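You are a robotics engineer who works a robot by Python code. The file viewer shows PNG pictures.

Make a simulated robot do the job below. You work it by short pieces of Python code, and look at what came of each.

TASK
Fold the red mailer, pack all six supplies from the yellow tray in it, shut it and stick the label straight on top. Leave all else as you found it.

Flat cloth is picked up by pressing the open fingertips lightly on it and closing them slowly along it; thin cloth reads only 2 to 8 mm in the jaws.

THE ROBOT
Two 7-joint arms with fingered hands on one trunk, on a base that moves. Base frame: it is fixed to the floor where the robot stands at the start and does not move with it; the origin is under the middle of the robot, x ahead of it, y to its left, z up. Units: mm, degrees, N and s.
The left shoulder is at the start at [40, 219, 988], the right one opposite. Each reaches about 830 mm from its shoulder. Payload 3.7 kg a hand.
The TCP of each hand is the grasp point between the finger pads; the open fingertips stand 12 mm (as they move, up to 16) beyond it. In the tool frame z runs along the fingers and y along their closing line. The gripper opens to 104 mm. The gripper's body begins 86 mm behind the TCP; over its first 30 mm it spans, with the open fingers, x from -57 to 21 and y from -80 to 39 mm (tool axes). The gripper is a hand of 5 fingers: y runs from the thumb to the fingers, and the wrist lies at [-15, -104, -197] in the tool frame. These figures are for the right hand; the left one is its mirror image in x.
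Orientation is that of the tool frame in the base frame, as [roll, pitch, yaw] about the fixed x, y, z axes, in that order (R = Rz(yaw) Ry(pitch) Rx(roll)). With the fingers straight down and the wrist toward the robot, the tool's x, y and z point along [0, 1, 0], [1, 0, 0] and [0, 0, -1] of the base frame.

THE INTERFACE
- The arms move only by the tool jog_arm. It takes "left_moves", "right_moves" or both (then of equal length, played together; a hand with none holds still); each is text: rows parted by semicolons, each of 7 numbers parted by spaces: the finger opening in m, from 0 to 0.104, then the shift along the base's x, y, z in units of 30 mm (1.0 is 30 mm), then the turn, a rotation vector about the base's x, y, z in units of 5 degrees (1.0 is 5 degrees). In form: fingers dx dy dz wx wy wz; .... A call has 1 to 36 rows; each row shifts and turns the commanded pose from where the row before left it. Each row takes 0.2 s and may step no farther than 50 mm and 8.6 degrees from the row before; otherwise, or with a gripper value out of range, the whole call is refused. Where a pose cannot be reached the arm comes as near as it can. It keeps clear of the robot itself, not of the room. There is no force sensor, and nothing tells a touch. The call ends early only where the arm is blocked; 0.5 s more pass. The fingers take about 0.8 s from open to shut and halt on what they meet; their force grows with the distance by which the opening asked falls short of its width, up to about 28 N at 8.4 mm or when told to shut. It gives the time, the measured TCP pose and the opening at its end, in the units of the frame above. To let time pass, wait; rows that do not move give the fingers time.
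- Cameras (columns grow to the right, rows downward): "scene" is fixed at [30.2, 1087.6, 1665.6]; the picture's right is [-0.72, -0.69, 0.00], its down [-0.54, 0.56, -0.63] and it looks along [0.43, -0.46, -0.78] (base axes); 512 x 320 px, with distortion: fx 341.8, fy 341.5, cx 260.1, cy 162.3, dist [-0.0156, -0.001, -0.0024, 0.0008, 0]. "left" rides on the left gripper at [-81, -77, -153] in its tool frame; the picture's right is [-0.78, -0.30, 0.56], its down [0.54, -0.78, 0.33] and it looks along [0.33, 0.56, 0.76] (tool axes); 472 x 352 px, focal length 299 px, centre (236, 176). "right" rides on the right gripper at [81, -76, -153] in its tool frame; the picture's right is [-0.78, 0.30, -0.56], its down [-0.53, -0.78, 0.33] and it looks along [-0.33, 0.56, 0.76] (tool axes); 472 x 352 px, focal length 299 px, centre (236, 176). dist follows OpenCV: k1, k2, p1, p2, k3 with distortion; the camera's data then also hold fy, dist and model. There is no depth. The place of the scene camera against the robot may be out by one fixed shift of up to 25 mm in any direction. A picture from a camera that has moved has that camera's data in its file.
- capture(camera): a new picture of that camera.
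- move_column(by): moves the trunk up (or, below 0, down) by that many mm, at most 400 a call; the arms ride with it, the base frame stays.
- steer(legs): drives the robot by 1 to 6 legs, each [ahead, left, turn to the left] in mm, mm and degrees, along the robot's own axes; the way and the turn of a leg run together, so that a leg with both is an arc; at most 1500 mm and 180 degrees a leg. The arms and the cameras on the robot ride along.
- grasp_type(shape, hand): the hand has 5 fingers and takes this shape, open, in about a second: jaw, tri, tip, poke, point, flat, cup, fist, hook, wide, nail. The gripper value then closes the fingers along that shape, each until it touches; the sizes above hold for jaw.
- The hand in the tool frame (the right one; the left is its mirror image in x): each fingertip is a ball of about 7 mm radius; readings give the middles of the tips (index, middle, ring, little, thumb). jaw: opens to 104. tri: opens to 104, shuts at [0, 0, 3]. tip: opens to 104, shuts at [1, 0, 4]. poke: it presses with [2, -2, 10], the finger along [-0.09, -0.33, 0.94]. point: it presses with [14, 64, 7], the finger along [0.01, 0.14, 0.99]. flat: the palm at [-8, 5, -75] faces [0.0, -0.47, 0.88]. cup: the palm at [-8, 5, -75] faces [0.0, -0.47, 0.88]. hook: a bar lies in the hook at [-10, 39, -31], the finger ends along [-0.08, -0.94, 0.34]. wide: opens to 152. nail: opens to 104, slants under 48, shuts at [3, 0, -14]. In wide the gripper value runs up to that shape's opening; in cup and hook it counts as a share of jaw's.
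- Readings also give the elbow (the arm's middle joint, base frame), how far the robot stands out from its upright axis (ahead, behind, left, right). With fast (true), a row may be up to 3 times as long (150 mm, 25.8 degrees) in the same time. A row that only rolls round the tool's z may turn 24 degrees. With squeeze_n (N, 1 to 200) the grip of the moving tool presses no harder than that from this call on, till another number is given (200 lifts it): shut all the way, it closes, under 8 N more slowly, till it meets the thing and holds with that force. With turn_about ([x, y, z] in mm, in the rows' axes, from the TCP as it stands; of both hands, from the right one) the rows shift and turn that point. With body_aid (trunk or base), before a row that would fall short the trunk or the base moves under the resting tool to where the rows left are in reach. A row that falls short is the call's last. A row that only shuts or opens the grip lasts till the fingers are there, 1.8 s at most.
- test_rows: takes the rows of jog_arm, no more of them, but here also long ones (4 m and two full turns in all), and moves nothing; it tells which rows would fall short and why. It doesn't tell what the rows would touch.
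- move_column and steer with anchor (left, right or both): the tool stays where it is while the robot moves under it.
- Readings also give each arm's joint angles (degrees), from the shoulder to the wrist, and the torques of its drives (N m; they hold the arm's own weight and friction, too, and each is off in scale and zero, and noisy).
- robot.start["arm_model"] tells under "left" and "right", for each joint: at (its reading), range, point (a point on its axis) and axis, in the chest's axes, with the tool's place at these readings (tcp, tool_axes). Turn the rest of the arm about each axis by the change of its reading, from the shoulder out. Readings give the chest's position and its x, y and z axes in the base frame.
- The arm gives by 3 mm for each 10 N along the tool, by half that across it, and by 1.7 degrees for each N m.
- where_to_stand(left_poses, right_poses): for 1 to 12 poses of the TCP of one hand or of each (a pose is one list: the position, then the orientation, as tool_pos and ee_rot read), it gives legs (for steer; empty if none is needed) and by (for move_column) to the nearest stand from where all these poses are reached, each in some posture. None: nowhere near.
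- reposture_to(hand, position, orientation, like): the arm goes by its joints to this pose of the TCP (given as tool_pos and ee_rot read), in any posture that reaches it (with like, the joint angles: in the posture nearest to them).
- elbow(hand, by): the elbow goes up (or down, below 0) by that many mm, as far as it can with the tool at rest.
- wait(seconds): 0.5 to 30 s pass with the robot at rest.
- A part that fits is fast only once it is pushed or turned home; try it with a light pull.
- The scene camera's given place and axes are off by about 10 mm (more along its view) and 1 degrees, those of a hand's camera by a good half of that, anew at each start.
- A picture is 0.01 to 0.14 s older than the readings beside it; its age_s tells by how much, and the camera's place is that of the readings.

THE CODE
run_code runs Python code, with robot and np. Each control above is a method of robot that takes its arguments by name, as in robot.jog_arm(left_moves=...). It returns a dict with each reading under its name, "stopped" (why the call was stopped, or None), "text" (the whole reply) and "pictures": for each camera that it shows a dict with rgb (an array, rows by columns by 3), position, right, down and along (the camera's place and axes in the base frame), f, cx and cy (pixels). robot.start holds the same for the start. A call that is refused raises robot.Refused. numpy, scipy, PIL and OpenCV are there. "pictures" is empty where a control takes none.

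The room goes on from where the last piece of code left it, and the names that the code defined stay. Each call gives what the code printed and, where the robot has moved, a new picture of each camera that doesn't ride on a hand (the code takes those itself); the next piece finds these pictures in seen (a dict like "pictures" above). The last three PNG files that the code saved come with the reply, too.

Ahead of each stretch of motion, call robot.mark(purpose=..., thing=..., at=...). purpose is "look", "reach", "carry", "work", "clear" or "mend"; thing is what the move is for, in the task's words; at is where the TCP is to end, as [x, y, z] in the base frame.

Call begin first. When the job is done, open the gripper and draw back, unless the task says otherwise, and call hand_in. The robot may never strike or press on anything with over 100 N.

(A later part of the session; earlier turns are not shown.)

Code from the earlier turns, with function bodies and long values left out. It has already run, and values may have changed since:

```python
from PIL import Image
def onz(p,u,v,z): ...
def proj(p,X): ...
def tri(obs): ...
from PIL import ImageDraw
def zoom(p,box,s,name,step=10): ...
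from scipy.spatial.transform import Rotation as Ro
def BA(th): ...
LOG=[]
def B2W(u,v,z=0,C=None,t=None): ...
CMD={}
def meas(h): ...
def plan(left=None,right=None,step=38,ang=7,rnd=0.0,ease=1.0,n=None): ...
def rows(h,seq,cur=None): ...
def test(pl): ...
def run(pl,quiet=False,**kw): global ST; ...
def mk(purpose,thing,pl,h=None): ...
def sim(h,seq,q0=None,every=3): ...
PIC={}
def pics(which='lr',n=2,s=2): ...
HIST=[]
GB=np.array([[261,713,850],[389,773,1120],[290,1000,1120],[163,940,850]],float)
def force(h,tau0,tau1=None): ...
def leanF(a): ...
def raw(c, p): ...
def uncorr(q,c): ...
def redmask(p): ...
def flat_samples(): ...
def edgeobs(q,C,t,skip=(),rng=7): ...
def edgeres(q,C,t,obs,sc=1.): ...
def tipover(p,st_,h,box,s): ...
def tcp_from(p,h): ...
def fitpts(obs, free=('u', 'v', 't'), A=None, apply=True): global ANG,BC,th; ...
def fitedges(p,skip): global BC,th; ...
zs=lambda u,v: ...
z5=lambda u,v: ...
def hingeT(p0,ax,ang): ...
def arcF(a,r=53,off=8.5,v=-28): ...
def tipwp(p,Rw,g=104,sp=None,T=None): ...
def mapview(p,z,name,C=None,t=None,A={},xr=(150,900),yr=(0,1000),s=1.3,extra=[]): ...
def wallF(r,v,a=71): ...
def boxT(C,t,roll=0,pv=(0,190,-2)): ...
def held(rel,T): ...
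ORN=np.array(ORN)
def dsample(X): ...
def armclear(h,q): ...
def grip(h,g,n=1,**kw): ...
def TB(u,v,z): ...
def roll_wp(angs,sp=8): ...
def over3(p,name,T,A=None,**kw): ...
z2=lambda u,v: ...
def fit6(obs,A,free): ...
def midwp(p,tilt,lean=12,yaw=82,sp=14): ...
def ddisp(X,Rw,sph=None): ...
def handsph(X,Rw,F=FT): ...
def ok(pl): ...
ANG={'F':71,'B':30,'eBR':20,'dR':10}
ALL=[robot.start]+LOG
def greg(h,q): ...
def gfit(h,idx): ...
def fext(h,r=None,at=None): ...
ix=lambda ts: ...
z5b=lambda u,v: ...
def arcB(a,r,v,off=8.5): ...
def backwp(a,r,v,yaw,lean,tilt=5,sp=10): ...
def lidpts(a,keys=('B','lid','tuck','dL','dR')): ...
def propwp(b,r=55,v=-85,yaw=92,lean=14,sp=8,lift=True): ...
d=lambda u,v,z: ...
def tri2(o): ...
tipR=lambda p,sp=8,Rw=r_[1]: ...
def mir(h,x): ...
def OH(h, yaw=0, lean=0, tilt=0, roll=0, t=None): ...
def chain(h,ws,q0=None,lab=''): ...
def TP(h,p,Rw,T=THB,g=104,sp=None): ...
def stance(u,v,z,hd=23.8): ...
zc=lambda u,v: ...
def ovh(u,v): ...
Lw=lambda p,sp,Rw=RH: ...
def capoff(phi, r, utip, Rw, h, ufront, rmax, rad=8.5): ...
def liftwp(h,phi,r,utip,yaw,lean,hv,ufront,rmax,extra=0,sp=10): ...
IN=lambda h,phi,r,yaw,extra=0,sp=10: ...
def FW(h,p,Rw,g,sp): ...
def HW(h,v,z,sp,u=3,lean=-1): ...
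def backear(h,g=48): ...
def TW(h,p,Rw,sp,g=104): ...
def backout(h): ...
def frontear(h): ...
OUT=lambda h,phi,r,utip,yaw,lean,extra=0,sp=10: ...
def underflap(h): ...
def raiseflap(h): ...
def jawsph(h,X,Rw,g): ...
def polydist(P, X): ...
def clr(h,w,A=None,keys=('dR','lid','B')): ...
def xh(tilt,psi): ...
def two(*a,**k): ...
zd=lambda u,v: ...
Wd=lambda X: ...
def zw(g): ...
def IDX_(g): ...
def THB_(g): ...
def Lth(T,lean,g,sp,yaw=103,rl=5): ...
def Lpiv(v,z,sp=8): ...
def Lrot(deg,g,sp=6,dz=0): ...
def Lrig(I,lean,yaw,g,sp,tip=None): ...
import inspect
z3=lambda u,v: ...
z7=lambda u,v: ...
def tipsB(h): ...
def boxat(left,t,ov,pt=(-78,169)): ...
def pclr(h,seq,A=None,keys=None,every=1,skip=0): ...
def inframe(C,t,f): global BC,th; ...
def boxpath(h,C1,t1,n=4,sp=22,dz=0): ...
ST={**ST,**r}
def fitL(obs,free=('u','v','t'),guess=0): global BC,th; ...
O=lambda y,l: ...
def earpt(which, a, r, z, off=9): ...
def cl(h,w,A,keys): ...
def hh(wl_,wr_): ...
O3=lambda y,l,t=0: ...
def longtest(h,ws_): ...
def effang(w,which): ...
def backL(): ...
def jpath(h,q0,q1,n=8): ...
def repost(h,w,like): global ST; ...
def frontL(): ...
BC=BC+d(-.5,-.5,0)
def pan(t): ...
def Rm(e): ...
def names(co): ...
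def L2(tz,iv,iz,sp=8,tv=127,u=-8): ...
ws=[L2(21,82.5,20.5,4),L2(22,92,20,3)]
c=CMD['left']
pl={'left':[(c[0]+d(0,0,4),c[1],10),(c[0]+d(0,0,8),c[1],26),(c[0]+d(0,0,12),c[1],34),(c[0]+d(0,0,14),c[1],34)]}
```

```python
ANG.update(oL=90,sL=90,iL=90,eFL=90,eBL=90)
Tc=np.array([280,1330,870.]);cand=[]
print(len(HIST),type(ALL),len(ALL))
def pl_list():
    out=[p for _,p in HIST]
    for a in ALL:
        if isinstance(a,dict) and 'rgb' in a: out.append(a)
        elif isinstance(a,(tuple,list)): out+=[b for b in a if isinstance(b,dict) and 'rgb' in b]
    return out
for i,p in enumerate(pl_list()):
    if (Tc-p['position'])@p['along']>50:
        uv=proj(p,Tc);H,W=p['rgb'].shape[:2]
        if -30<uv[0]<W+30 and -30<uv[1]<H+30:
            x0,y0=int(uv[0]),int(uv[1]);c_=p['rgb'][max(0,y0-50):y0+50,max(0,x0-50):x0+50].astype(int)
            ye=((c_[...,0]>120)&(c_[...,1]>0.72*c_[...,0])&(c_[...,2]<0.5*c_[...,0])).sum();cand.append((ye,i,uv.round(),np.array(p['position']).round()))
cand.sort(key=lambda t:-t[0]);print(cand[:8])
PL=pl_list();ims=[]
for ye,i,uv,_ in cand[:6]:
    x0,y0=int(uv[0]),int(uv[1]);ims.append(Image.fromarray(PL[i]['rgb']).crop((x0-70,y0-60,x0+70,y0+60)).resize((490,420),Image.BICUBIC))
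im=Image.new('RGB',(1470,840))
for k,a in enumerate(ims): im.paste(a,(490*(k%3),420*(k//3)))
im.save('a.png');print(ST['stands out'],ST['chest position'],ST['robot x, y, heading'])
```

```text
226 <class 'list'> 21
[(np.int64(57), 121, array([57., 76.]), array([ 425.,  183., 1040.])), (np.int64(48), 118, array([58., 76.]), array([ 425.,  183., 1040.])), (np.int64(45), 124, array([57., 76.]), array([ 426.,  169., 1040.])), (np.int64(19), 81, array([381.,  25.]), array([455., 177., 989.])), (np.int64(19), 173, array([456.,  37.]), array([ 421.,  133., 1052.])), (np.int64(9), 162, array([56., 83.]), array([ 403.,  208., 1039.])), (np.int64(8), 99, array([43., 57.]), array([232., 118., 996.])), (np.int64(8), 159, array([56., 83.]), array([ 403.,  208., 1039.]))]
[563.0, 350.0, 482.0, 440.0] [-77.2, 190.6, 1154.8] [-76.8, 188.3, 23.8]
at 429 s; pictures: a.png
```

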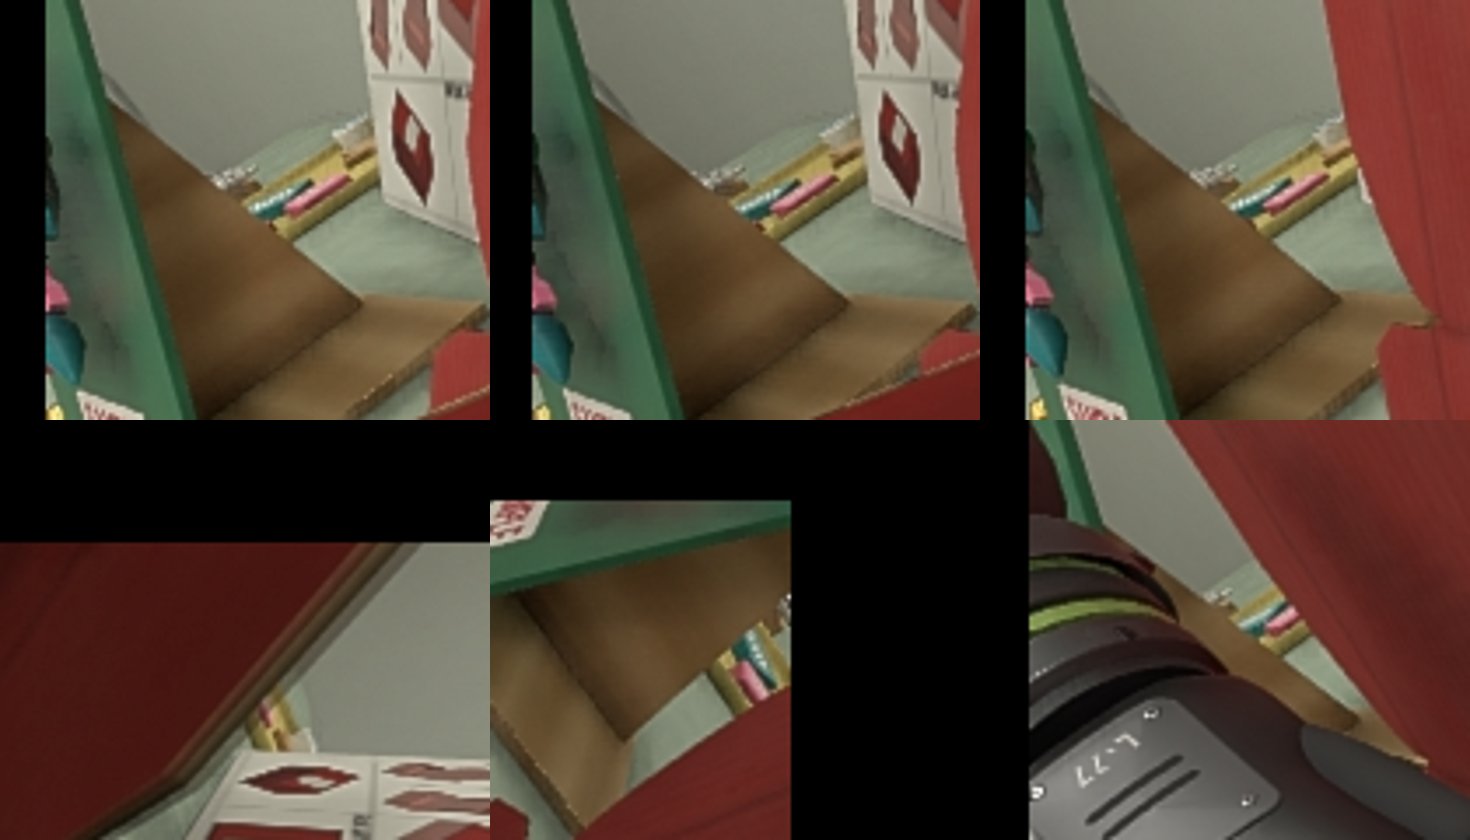

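```python
def ab(X): X=np.asarray(X,float);return np.array([0.915*X[0]+0.403*X[1]-431,-0.403*X[0]+0.915*X[1],X[2]-850.5]).round()
p=PL[121]
def cv(u,v,x0=57,y0=76): return (x0-70+u/3.5-.5,y0-60+v/3.5-.5)
for nm,(u,v),z in[('near rim L',(292,240),852),('near rim R',(378,178),852),('far rim L',(248,196),865),('far rim R',(335,145),865),('pink a',(290,210),862),('pink b',(345,180),862),('teal a',(255,213),865),('teal b',(310,185),865),('white',(352,135),880),('far table',(300,135),850.5),('far table',(240,168),850.5),('far table',(355,112),850.5)]:
    print(nm,ab(onz(p,*cv(u,v),z)))
print('board',[ab(g) for g in GB],'box',ab(BC),'robot',ab([*ST['robot x, y, heading'][:2],0]),'card',ab([465,735,850]),'disp',ab([610,230,850]),ab([610,108,850]))
S_=PIC['s'];print([ab(onz(S_,u,v,850.5)) for u,v in((300,319),(230,319),(120,319),(50,319),(295,235))])
# any view of the table's left part
ims=[]
for i,p in enumerate(PL):
    n=0
    for X in ([60,1150,850],[0,1300,850],[130,1250,850]):
        X=np.array(X,float)
        if (X-p['position'])@p['along']>50:
            uv=proj(p,X);H,W=p['rgb'].shape[:2]
            if 0<uv[0]<W and 0<uv[1]<H:
                c_=p['rgb'][int(uv[1]),int(uv[0])].astype(int);n+=abs(c_[0]-c_[2])<25 and c_[1]>c_[0] and c_[1]>100
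    if n>=2: ims.append((i,n))
print(ims)
```

```text
near rim L [341. 991.   2.]
near rim R [ 442. 1000.    2.]
far rim L [ 403. 1210.   14.]
far rim R [ 498. 1181.   14.]
pink a [ 374. 1046.   12.]
pink b [ 423. 1019.   12.]
teal a [ 367. 1110.   14.]
teal b [ 413. 1074.   14.]
white [ 476. 1075.   30.]
far table [ 587. 1482.    0.]
far table [ 511. 1518.    0.]
far table [ 630. 1399.    0.]
board [array([ 95., 547.,  -0.]), array([236., 551., 270.]), array([237., 798., 270.]), array([ 97., 794.,  -0.])] box [ 47. 167.   3.] robot [-425.  203. -850.] card [291. 485.  -0.] disp [220. -35.  -0.] [ 171. -147.   -0.]
[array([ 11., 751.,   0.]), array([163., 805.,   0.]), array([401., 892.,   0.]), array([553., 948.,   0.]), array([ 81., 550.,   0.])]
[(112, np.int64(2))]
at 429 s; pictures: none, as the robot has not moved
```

```python
TA=np.array([.915,.403,0]);TA/=np.linalg.norm(TA);TB=np.array([-TA[1],TA[0],0]);tTab=np.arctan2(TA[1],TA[0])
def A2W(a,b,z=0): return TA*(a+431)+TB*b+np.array([0,0,850.5+z])
def W2A(X): X=np.asarray(X,float);return np.array([X@TA-431,X@TB,X[2]-850.5])
pts=[A2W(a,b,-850) for a in(-700,-425,-150,50) for b in(700,1000,1300)]
sc=[]
for i,p in enumerate(PL):
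    n=0
    for X in pts:
        if (X-p['position'])@p['along']>50:
            uv=proj(p,X);H,W=p['rgb'].shape[:2]
            if 0<uv[0]<W and 0<uv[1]<H:
                c_=p['rgb'][int(uv[1]),int(uv[0])].astype(int);n+=(c_[0]-c_[2]<60 and c_.mean()>85)
    sc.append((n,i))
sc.sort(reverse=True);print(sc[:12])
def grid(p,name,z,As,Bs,s=2):
    im=Image.fromarray(p['rgb']);im=im.resize((im.width*s,im.height*s),Image.BICUBIC);dr=ImageDraw.Draw(im)
    for a in As:
        for b in Bs:
            X=A2W(a,b,z)
            if (X-p['position'])@p['along']>50:
                u,v=(proj(p,X)+.5)*s;dr.ellipse([u-2,v-2,u+2,v+2],fill=(0,255,255));dr.text((u+3,v),f'{a},{b}',fill=(255,255,0))
    im.save(name)
seen_=[]
for n,i in sc:
    if all(np.linalg.norm(PL[i]['position']-PL[j]['position'])>80 for j in seen_): seen_.append(i)
    if len(seen_)==3: break
for i,nm in zip(seen_,'abc'): grid(PL[i],nm+'.png',-850,(-700,-425,-150,100),(400,700,1000,1300))
print(seen_)
```

```text
[(np.int64(7), 173), (np.int64(7), 170), (np.int64(7), 167), (np.int64(6), 176), (np.int64(5), 179), (np.int64(5), 87), (np.int64(4), 224), (np.int64(4), 215), (np.int64(4), 212), (np.int64(4), 206), (np.int64(4), 204), (np.int64(4), 201)]
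[173, 170, 87]
at 429 s; pictures: a.png, b.png, c.png
```

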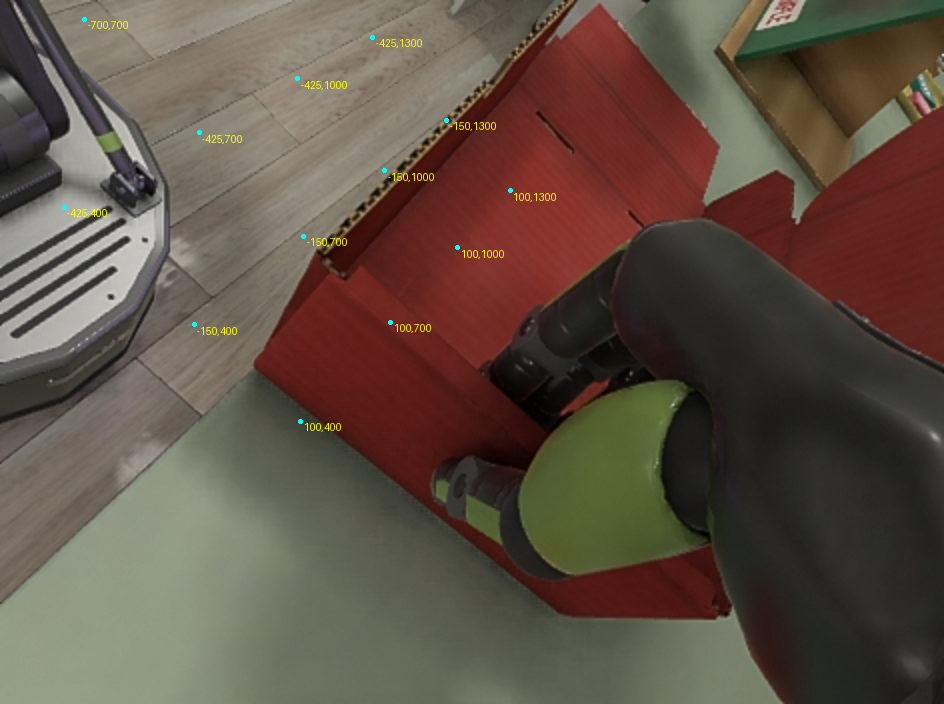

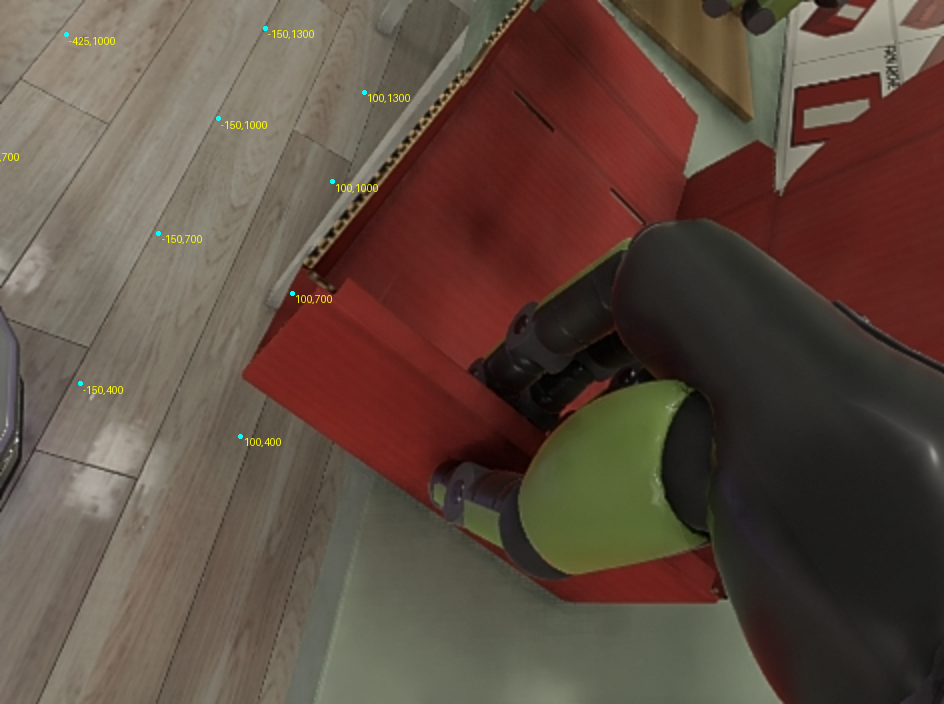

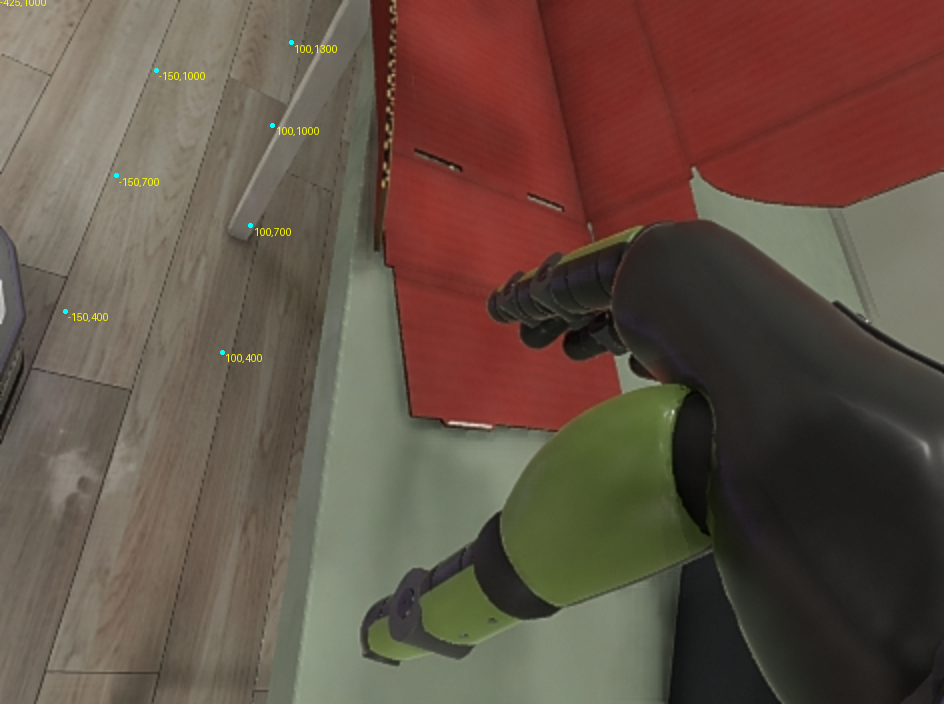

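```python
print([W2A(o).round().tolist() for o in ORN])
def robo():
    x,y,h_=ST['robot x, y, heading'];h_=np.radians(h_);return np.array([x,y,0.]),h_
def RW(h,ah,lat,z,yaw,lean,g,sp=34,tilt=0):
    o,h_=robo();s=1 if h=='left' else -1
    return (o+BA(h_)@np.array([ah,s*lat,850.5+z]),OH(h,yaw,lean,tilt,t=h_),g,sp)
cL,cR=CMD['left'],CMD['right']
wl=[(cL[0]+d(0,0,70),cL[1],40,24),(B2W(-22,125,175),OH('left',72,8),56,34),RW('left',440,185,275,18,22,76)]
wr=[HW('right',31,25,16,u=5),(B2W(0,-35,110),OH('right',88,0),100,28),(B2W(-30,-70,185),OH('right',62,8),90,34),RW('right',440,185,275,18,22,76)]
pl=plan(left=wl,right=wr,rnd=.5);pclr('left',pl['left'],skip=2);pclr('right',pl['right'],skip=2);print(min(hh(a,b) for a,b in zip(pl['left'],pl['right'])));sim('left',pl['left']);sim('right',pl['right']);test(pl)
def sweep(ws,dX,n=25):
    out={}
    for h,w in ws.items():
        seq=[(w[0]+dX*s,w[1],w[2]) for s in np.linspace(0,1,n)];pclr(h,seq,keys=['lid','dL','dR','tuck']);print(round(min(dsample(np.array([p for p,_ in jawsph(h,*x)])) for x in seq)))
sweep({h:pl[h][-1] for h in pl},TA*95+TB*887)
```

```text
[[129.0, 693.0, 182.0], [151.0, 568.0, 165.0], [200.0, 630.0, 263.0], [120.0, 610.0, 103.0], [106.0, 751.0, 85.0], [134.0, 593.0, 130.0], [205.0, 754.0, 260.0]]
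left 18 {'eFL': (18, 2), 'eBL': (18, 2), 'oL': (13, 2), 'iL': (16, 2)}
right 18 {'base': (27, 2), 'B': (25, 2), 'lid': (25, 2), 'tuck': (38, 2), 'eFR': (12, 2), 'eBR': (10, 2), 'oR': (14, 3), 'iR': (11, 3), 'dR': (35, 2), 'tab': (32, 2)}
22
   0 [ 88  42 -99 103 -79  48 153] e0 elb [-109.  476.  289.] wr [  7. 211. 238.]
   3 [ 94  43 -97 104 -74  52 155] e0 elb [-111.  480.  317.] wr [  6. 212. 291.]
   6 [ 107   49 -104  113  -74   43  170] e0 elb [-139.  511.  362.] wr [-27. 241. 336.]
   7 [ 118   50 -115  117  -72   36  172] e5 elb [-155.  517.  398.] wr [-41. 251. 350.]
   8 [ 136   45 -135  120  -62   22  172] e2 elb [-182.  506.  461.] wr [-55. 262. 360.]
   9 [ 149   38 -147  123  -40   11  160] e33 elb [-212.  482.  514.] wr [-72. 260. 381.]
   10 [ 157   35 -147  126  -23    6  147] e97 elb [-241.  473.  540.] wr [-103.  248.  411.]
   11 [ 163   34 -147  130   -8    2  136] e137 elb [-267.  472.  555.] wr [-132.  245.  428.]
   12 [ 168   34 -147  134    9   -1  123] e163 elb [-291.  476.  563.] wr [-158.  245.  439.]
   13 [ 170   35 -147  136   31   -5  104] e166 elb [-297.  483.  561.] wr [-168.  250.  439.]
   15 [ 121   68 -100  134   70  -54   51] e0 elb [-226.  587.  371.] wr [-129.  312.  406.]
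   17 [107  70 -81 135  66 -65  56] e0 elb [-220.  588.  344.] wr [-142.  315.  416.]
   0 [  91   31 -110   82  -52   50  114] e0 elb [-200. -302.  298.] wr [  21. -133.  202.]
   3 [ 89  35 -94  86 -62  61 125] e0 elb [-213. -318.  292.] wr [  16. -136.  266.]
   6 [ 97  43 -94  96 -60  58 138] e0 elb [-246. -351.  328.] wr [ -21. -163.  329.]
   9 [ 111   55 -104  110  -64   45  160] e0 elb [-311. -388.  367.] wr [ -89. -196.  369.]
   11 [ 127   59 -118  119  -73   36  172] e13 elb [-351. -396.  399.] wr [-131. -203.  383.]
   12 [ 132   61 -121  122  -82   36  172] e34 elb [-367. -400.  404.] wr [-149. -203.  391.]
   13 [ 124   65 -108  125  -92   43  172] e55 elb [-371. -409.  380.] wr [-166. -200.  400.]
   14 [ 111   67  -89  128 -101   53  172] e71 elb [-368. -414.  350.] wr [-181. -195.  410.]
   15 [  94   66  -67  130 -108   65  172] e83 elb [-355. -413.  318.] wr [-195. -189.  419.]
   16 [  69   55  -35  132 -116   85  172] e84 elb [-314. -392.  249.] wr [-208. -183.  425.]
   17 [  54    3    6  137 -157  115  172] e83 elb [-194. -170.  129.] wr [-230. -179.  420.]
TEST 18 left hand would fall short: row 11, 12, 13, 14, 15, 16, 17, 18 (row 11: joint 3, 7 at its end (1 is at the shoulder); short by 13.0 mm and 5.0 degrees; another posture of the arm reaches the last pose; with body_aid the robot looks for a place from which the rows are in reach)
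right hand would fall short: row 13, 14, 15, 16, 17, 18 (row 13: joint 3, 7 at its end (1 is at the shoulder); short by 6.0 mm and 3.0 degrees; another posture of the arm reaches the last pose; with body_aid the robot looks for a place from which the rows are in reach)
left fingertips at the last pose, as now bent (base frame): [[275.0, 531.0, 1131.0], [274.0, 548.0, 1131.0], [271.0, 564.0, 1135.0], [266.0, 578.0, 1148
left 25 {}
109
right 25 {'tuck': (36, 8)}
71
at 431 s; pictures: scene
```

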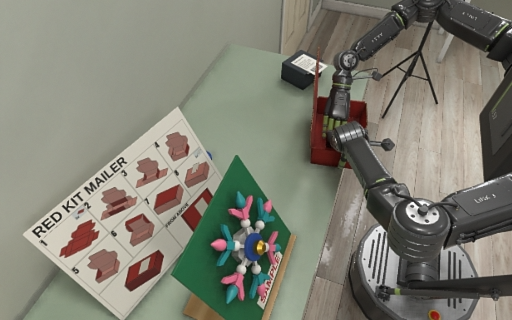

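```python
def LT(h,ws_,n=None):
    seq=[(w[0],w[1],w[2]) for w in ws_];r=robot.test_rows(**{h+'_moves':rows(h,seq)});t=r['text'];return 'ok' if 'every row' in t else t[t.find('row'):t.find(';')][-110:]
for ah,lat,z,yaw,lean in[(470,170,150,25,20),(470,170,150,25,32),(470,170,130,30,25),(490,190,160,20,30),(470,150,170,30,35)]:
    wl=[(cL[0]+d(0,0,66),cL[1],40,24),(B2W(-14,122,118),OH('left',74,14),56,30),RW('left',ah,lat,z,yaw,lean,76)]
    wr=[HW('right',31,25,16,u=5),(B2W(0,-35,98),OH('right',88,3),100,28),(B2W(-14,-62,122),OH('right',70,14),90,30),RW('right',ah,lat,z,yaw,lean,76)]
    print(ah,lat,z,yaw,lean,LT('left',wl),'|',LT('right',wr))
```

```text
470 170 150 25 20 row 3 (row 3: joint 3, 7 at its end (1 is at the shoulder) | ok
470 170 150 25 32 row 3 (row 3: joint 3, 7 at its end (1 is at the shoulder) | ok
470 170 130 30 25 row 3 (row 3: joint 3, 7 at its end (1 is at the shoulder) | ok
490 190 160 20 30 row 3 (row 3: joint 3, 7 at its end (1 is at the shoulder) | ok
470 150 170 30 35 row 3 (row 3: joint 3, 7 at its end (1 is at the shoulder) | ok
at 434 s; pictures: scene
```

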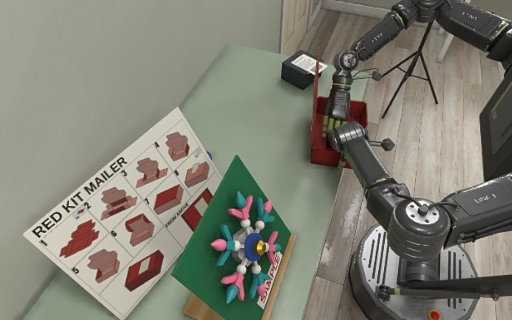

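```python
for ah,lat,z,yaw,lean in[(480,170,150,25,28),(470,170,150,30,32)]:
  for l2,y3,l3 in((30,55,36),(38,55,42),(25,50,30)):
    wl=[(cL[0]+d(0,2,62),OH('left',90,8),40,24),(B2W(-10,120,120),OH('left',84,l2),56,30),(B2W(-8,125,138),OH('left',y3,l3),66,30),RW('left',ah,lat,z,yaw,lean,76)]
    print(ah,lat,z,yaw,lean,l2,LT('left',wl))
wl=[(cL[0]+d(0,2,62),OH('left',90,8),40,24),(B2W(-10,120,120),OH('left',84,30),56,30),(B2W(-8,125,138),OH('left',55,36),66,30),RW('left',470,170,150,28,30,76)]
wr=[HW('right',31,25,16,u=5),(B2W(0,-35,98),OH('right',88,3),100,28),(B2W(-14,-62,122),OH('right',70,16),90,30),RW('right',470,170,150,28,30,76)]
pl=plan(left=wl,right=wr,rnd=.4);pclr('left',pl['left'],skip=1);pclr('right',pl['right'],skip=2);print(min(hh(a,b) for a,b in zip(pl['left'],pl['right'])));sim('left',pl['left']);sim('right',pl['right']);test(pl)
def sweep(ws,legs,n=12):
    for h,w in ws.items():
        seq=[];X=np.zeros(3)
        for a,b,_ in legs:
            seq+=[(w[0]+X+(TA*a+TB*b)*s,w[1],w[2]) for s in np.linspace(0,1,n)];X=X+TA*a+TB*b
        pclr(h,seq,keys=['lid','dL','dR','tuck','F']);print(round(min(dsample(np.array([p for p,_ in jawsph(h,*x[:3])])) for x in seq)))
sweep({h:pl[h][-1] for h in pl},[[-65,130,0],[0,640,0],[150,120,0]])
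```

```text
480 170 150 25 28 30 ok
480 170 150 25 28 38 ok
480 170 150 25 28 25 ok
470 170 150 30 32 30 ok
470 170 150 30 32 38 ok
470 170 150 30 32 25 ok
left 17 {'B': (40, 1), 'lid': (39, 1), 'eFL': (15, 1), 'eBL': (15, 1), 'oL': (13, 1), 'iL': (15, 1), 'dL': (21, 15)}
right 17 {'base': (25, 2), 'B': (25, 2), 'lid': (25, 2), 'tuck': (39, 2), 'eFR': (12, 3), 'eBR': (10, 2), 'oR': (14, 3), 'iR': (11, 3), 'dR': (35, 2), 'tab': (30, 2)}
29
   0 [ 87  43 -98 103 -78  46 152] e0 elb [-111.  480.  287.] wr [  7. 216. 237.]
   3 [ 89  49 -95 106 -67  43 145] e0 elb [-130.  509.  298.] wr [  5. 251. 269.]
   6 [ 85  58 -94 111 -52  30 129] e0 elb [-163.  546.  285.] wr [-10. 299. 247.]
   9 [ 101   61 -117  121  -42    5  126] e0 elb [-180.  561.  327.] wr [-55. 311. 238.]
   12 [  91   65 -106  132    9  -21   76] e0 elb [-194.  574.  300.] wr [-107.  301.  238.]
   15 [ 75  72 -83 134  28 -36  61] e0 elb [-228.  595.  276.] wr [-112.  326.  261.]
   16 [ 72  73 -78 134  30 -38  59] e0 elb [-232.  597.  272.] wr [-111.  330.  265.]
   0 [  91   31 -110   82  -52   50  114] e0 elb [-200. -302.  298.] wr [  21. -133.  202.]
   3 [ 87  36 -94  86 -61  61 123] e0 elb [-216. -321.  287.] wr [  15. -142.  260.]
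   6 [ 89  46 -91  96 -57  53 130] e0 elb [-257. -361.  295.] wr [ -22. -186.  287.]
   9 [ 93  59 -98 109 -62  34 144] e0 elb [-317. -398.  308.] wr [ -84. -222.  281.]
   12 [  68   67  -69  122 -102   34  172] e20 elb [-367. -414.  253.] wr [-143. -226.  275.]
   13 [  26   42  -13  126 -118   66  172] e10 elb [-365. -336.   95.] wr [-161. -222.  272.]
   15 [  21    4   11  132 -142   94  162] e0 elb [-328. -156.   13.] wr [-191. -211.  267.]
   16 [  20    1   12  134 -146   94  161] e0 elb [-328. -142.   11.] wr [-197. -207.  265.]
TEST 17 every row is in reach
left fingertips at the last pose, as now bent (base frame): [[307.0, 525.0, 1009.0], [308.0, 542.0, 1009.0], [307.0, 559.0, 1012.0], [304.0, 574.0, 1025.0], [264.0, 534.0, 985.0]]
right fingertips at the last pose, as now bent (base frame): [[446.0, 267.0, 1028.0], [461.0, 257.0, 1027.0], [473.0, 245.0, 1030.0], [478.0, 227.0, 1046.0], [390.0, 185.0, 972.0]]
left 36 {'dL': (21, 0)}
102
right 36 {}
88
at 439 s; pictures: scene
```

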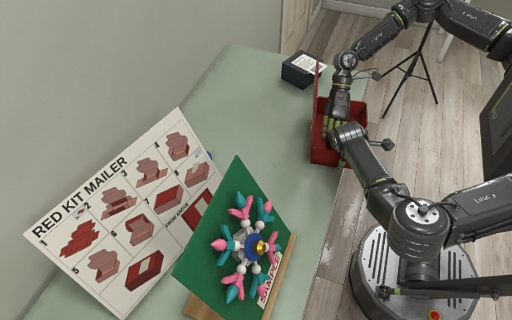

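```python
wr=[HW('right',31,25,16,u=5),(B2W(0,-35,96),OH('right',90,6),100,28),(B2W(-8,-66,128),OH('right',84,30),92,30),(B2W(-14,-88,140),OH('right',55,37),84,30),RW('right',470,170,150,28,30,76)]
pl=plan(left=wl,right=wr,rnd=.4);pclr('right',pl['right'],skip=2);print(min(hh(a,b) for a,b in zip(pl['left'],pl['right'])));sim('right',pl['right']);ok(pl)
mk('clear','red mailer',pl,'left');run(pl);pics('lrs',2)
```

```text
right 19 {'base': (27, 2), 'B': (26, 2), 'lid': (26, 2), 'tuck': (39, 2), 'eFR': (12, 3), 'eBR': (10, 2), 'oR': (14, 3), 'iR': (11, 3), 'dR': (35, 2), 'tab': (32, 2)}
28
   0 [  91   31 -110   82  -52   50  114] e0 elb [-200. -302.  298.] wr [  21. -133.  202.]
   3 [ 86  36 -92  86 -59  61 120] e0 elb [-218. -323.  283.] wr [  17. -149.  258.]
   6 [ 81  45 -84  88 -46  61 112] e0 elb [-256. -358.  268.] wr [   1. -215.  266.]
   9 [ 74  56 -79  95 -37  49 108] e0 elb [-309. -390.  251.] wr [ -45. -263.  243.]
   12 [ 76  67 -86 112 -38  22 116] e0 elb [-364. -415.  268.] wr [-115. -262.  236.]
   15 [ 120   68 -136  125   -5   -8   97] e0 elb [-378. -416.  354.] wr [-169. -238.  251.]
   18 [ 81  73 -89 134  28 -37  63] e0 elb [-394. -424.  284.] wr [-197. -207.  265.]
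t 447.4
left jaw tcpB [ 30.1 203.2 147.4] err [-0.6 -0.9  0.5] [-0.   0.1 -0.1] w 75.2 idx [ 58.7 173.7 166.1] thb [ -0.3 226.3 121.7] q [ 123   66 -136  134   11  -32   90] elb [-217.  587.  365.]
right jaw tcpB [ -26.  -130.   148.3] err [-2.8  1.6  1.4] [0.2 0.2 0.2] w 78.0 idx [  10.8 -111.1  167.1] thb [ -62.6 -143.4  122.9] q [ 132   65 -146  135    6  -30   97] elb [-380. -406.  382.]
at 447 s; pictures: scene, left.png, right.png, scene.png
```

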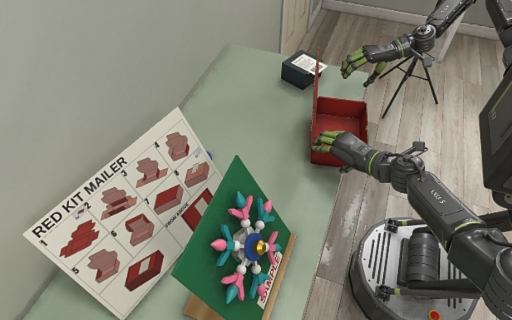

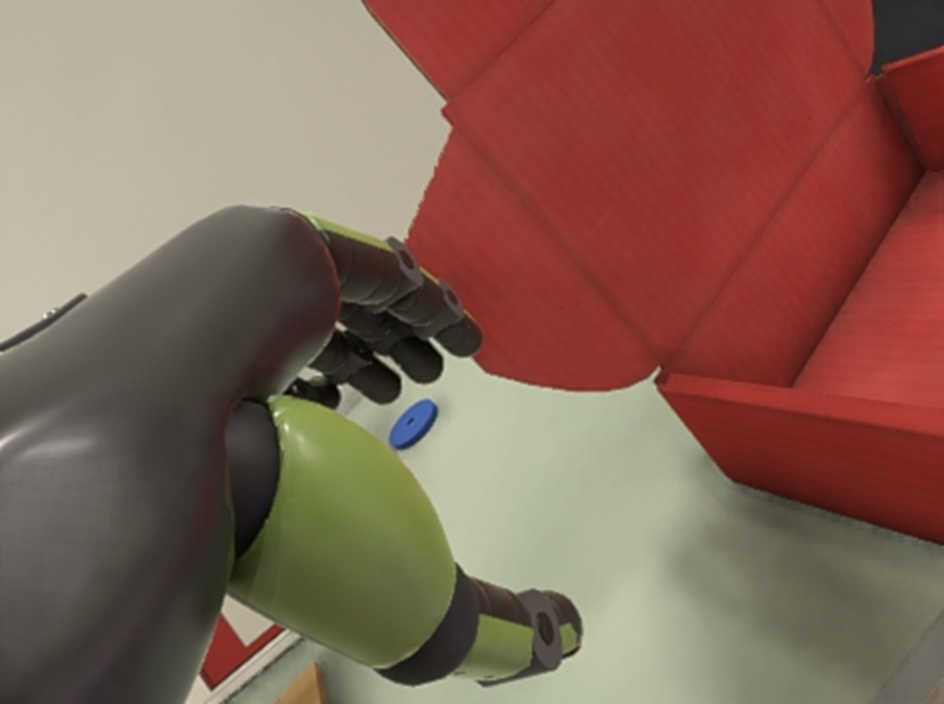

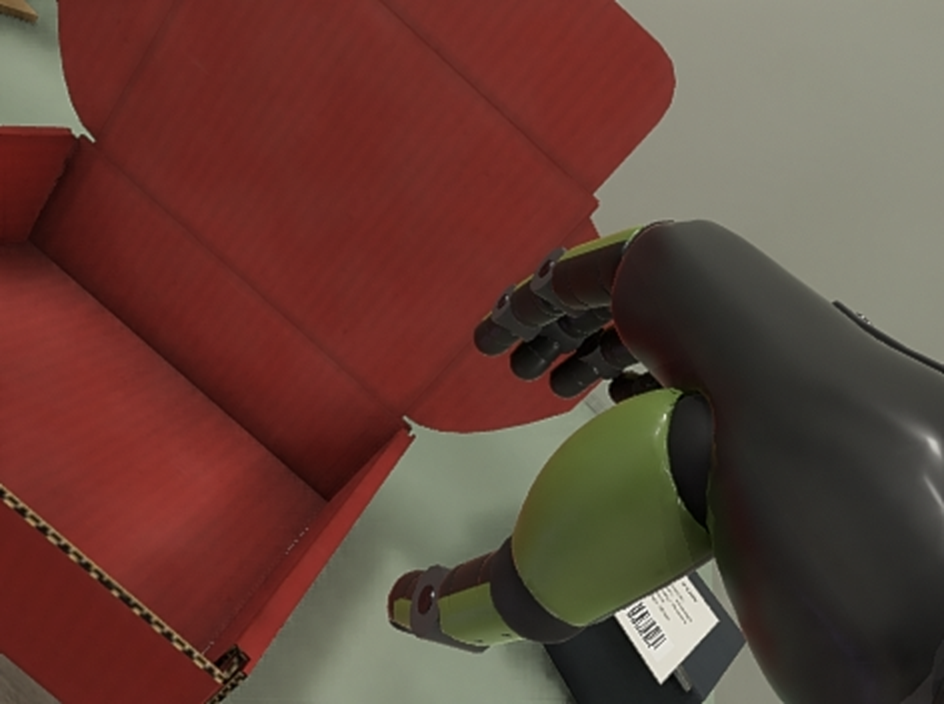

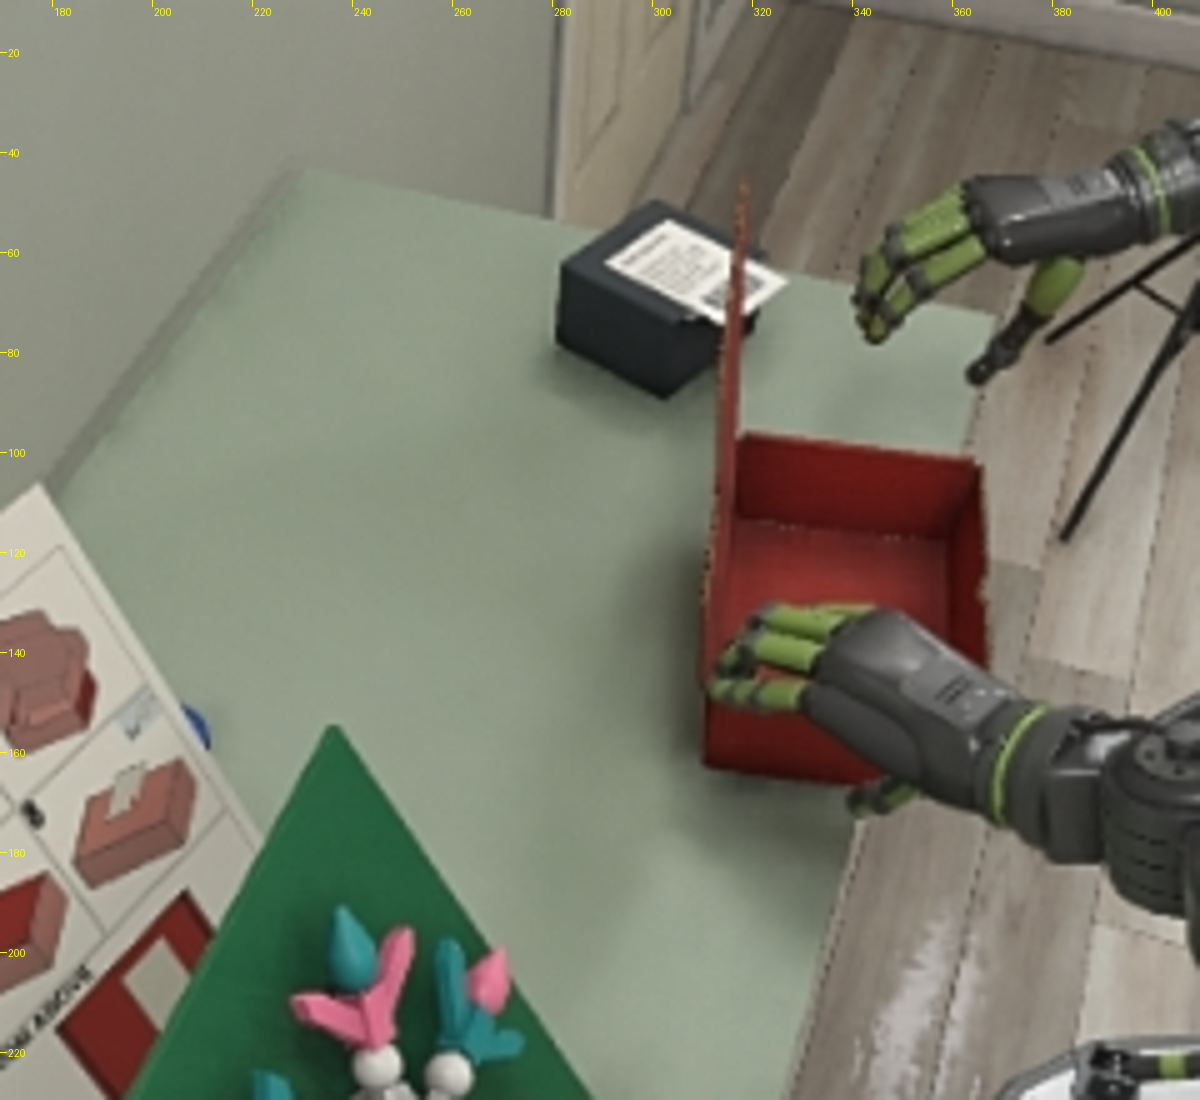

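```python
def steer(legs,**kw):
    global ST
    o0,h0=robo();r=robot.steer(legs=[[float(x) for x in l] for l in legs],**kw);ST={**ST,**r};LOG.append(r);o1,h1=robo()
    for h in('left','right'):
        Rz=BA(h1-h0);CMD[h]=[o1+Rz@(CMD[h][0]-o0),Rz@CMD[h][1],CMD[h][2]]
    print(r['stopped'],'t',ST['clock'],'robot',W2A(o1).round(1)[:2],round(np.degrees(h1),2),ST['stands out']);repA()
def repA():
    for h in('left','right'):
        p,Rr=meas(h);print(' ',h,ST[h+'_shape'],'tcpA',W2A(p).round(1),'err',((p-CMD[h][0])@BA(tTab)).round(1),np.degrees(Ro.from_matrix(Rr@CMD[h][1].T).as_rotvec()).round(1),'w',ST[h+'_grip_width'],'q',np.round(ST[h+'_joint angles']).astype(int),'elb',W2A(ST[h+'_elbow']).round())
robot.mark(purpose='reach',thing='supplies in the yellow tray',at=[float(x) for x in (CMD['left'][0]+TA*-65+TB*800).round()])
steer([[-65,130,0],[0,670,0]]);pics('lr',2)
```

```text
None t 452.5 robot [-496.2 1007.3] 24.2 [530.0, 350.0, 577.0, 578.0]
  left jaw tcpA [ -27.4 1174.7  149. ] err [ 0.1 -6.2 -1. ] [ 0.   0.1 -0.4] w 75.2 q [ 123   66 -136  134   11  -32   90] elb [-332. 1513.  368.]
  right jaw tcpA [-28.8 837.2 150.3] err [-3.9 -3.6  0.3] [-0.   0.1 -0.5] w 78.0 q [ 131   65 -146  135    6  -31   98] elb [-333.  508.  387.]
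at 452 s; pictures: scene, left.png, right.png
```

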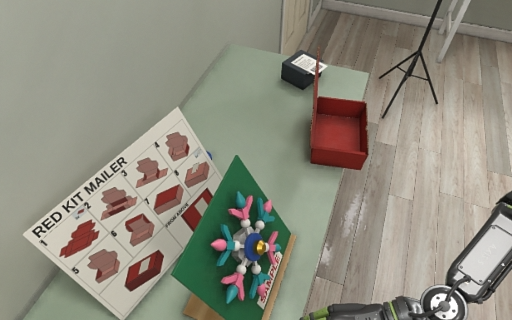

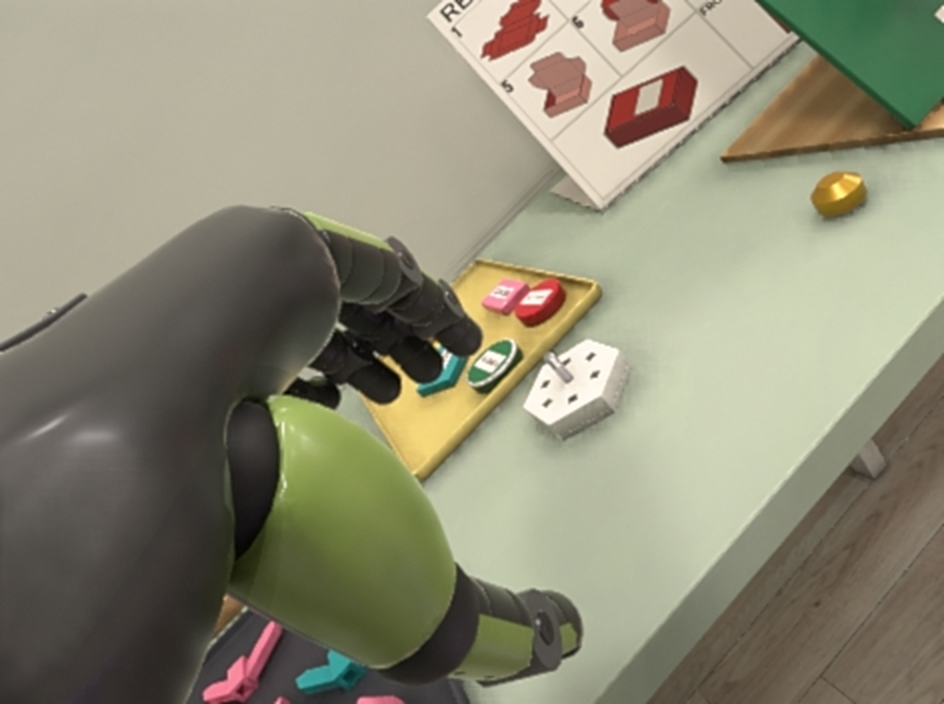

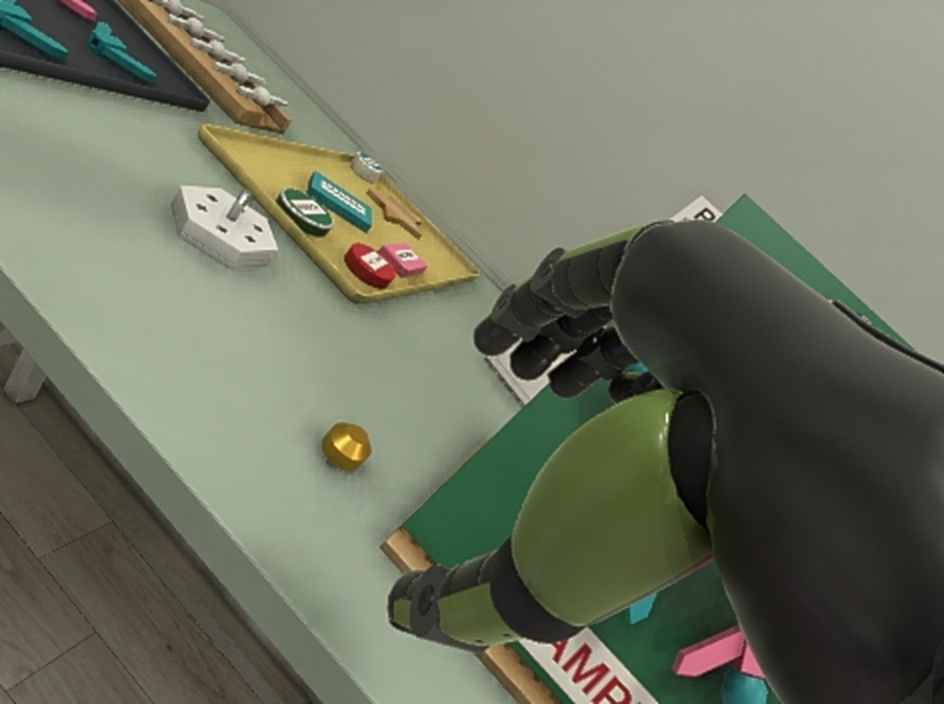

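```python
pics('lr',8);V1={'l':PIC['l'],'r':PIC['r']}
zoom(PIC['r'],(85,50,250,160),8,'a.png',10);zoom(PIC['l'],(170,115,325,250),8,'b.png',10)
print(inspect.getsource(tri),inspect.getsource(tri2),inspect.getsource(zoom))
```

```text
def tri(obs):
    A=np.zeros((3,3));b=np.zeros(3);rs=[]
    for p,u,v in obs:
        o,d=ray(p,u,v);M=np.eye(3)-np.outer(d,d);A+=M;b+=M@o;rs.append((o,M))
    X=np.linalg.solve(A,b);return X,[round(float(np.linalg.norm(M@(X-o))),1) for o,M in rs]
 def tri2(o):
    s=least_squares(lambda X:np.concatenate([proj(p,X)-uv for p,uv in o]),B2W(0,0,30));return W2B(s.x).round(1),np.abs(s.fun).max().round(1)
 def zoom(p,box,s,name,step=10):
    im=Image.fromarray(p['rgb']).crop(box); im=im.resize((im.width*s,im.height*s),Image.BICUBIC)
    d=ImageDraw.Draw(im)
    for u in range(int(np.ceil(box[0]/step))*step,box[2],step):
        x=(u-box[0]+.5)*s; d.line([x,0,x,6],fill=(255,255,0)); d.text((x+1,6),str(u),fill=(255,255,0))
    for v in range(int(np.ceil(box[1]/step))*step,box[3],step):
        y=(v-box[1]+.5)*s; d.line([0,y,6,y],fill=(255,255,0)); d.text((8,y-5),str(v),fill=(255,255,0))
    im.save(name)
at 452 s; pictures: right.png, a.png, b.png
```

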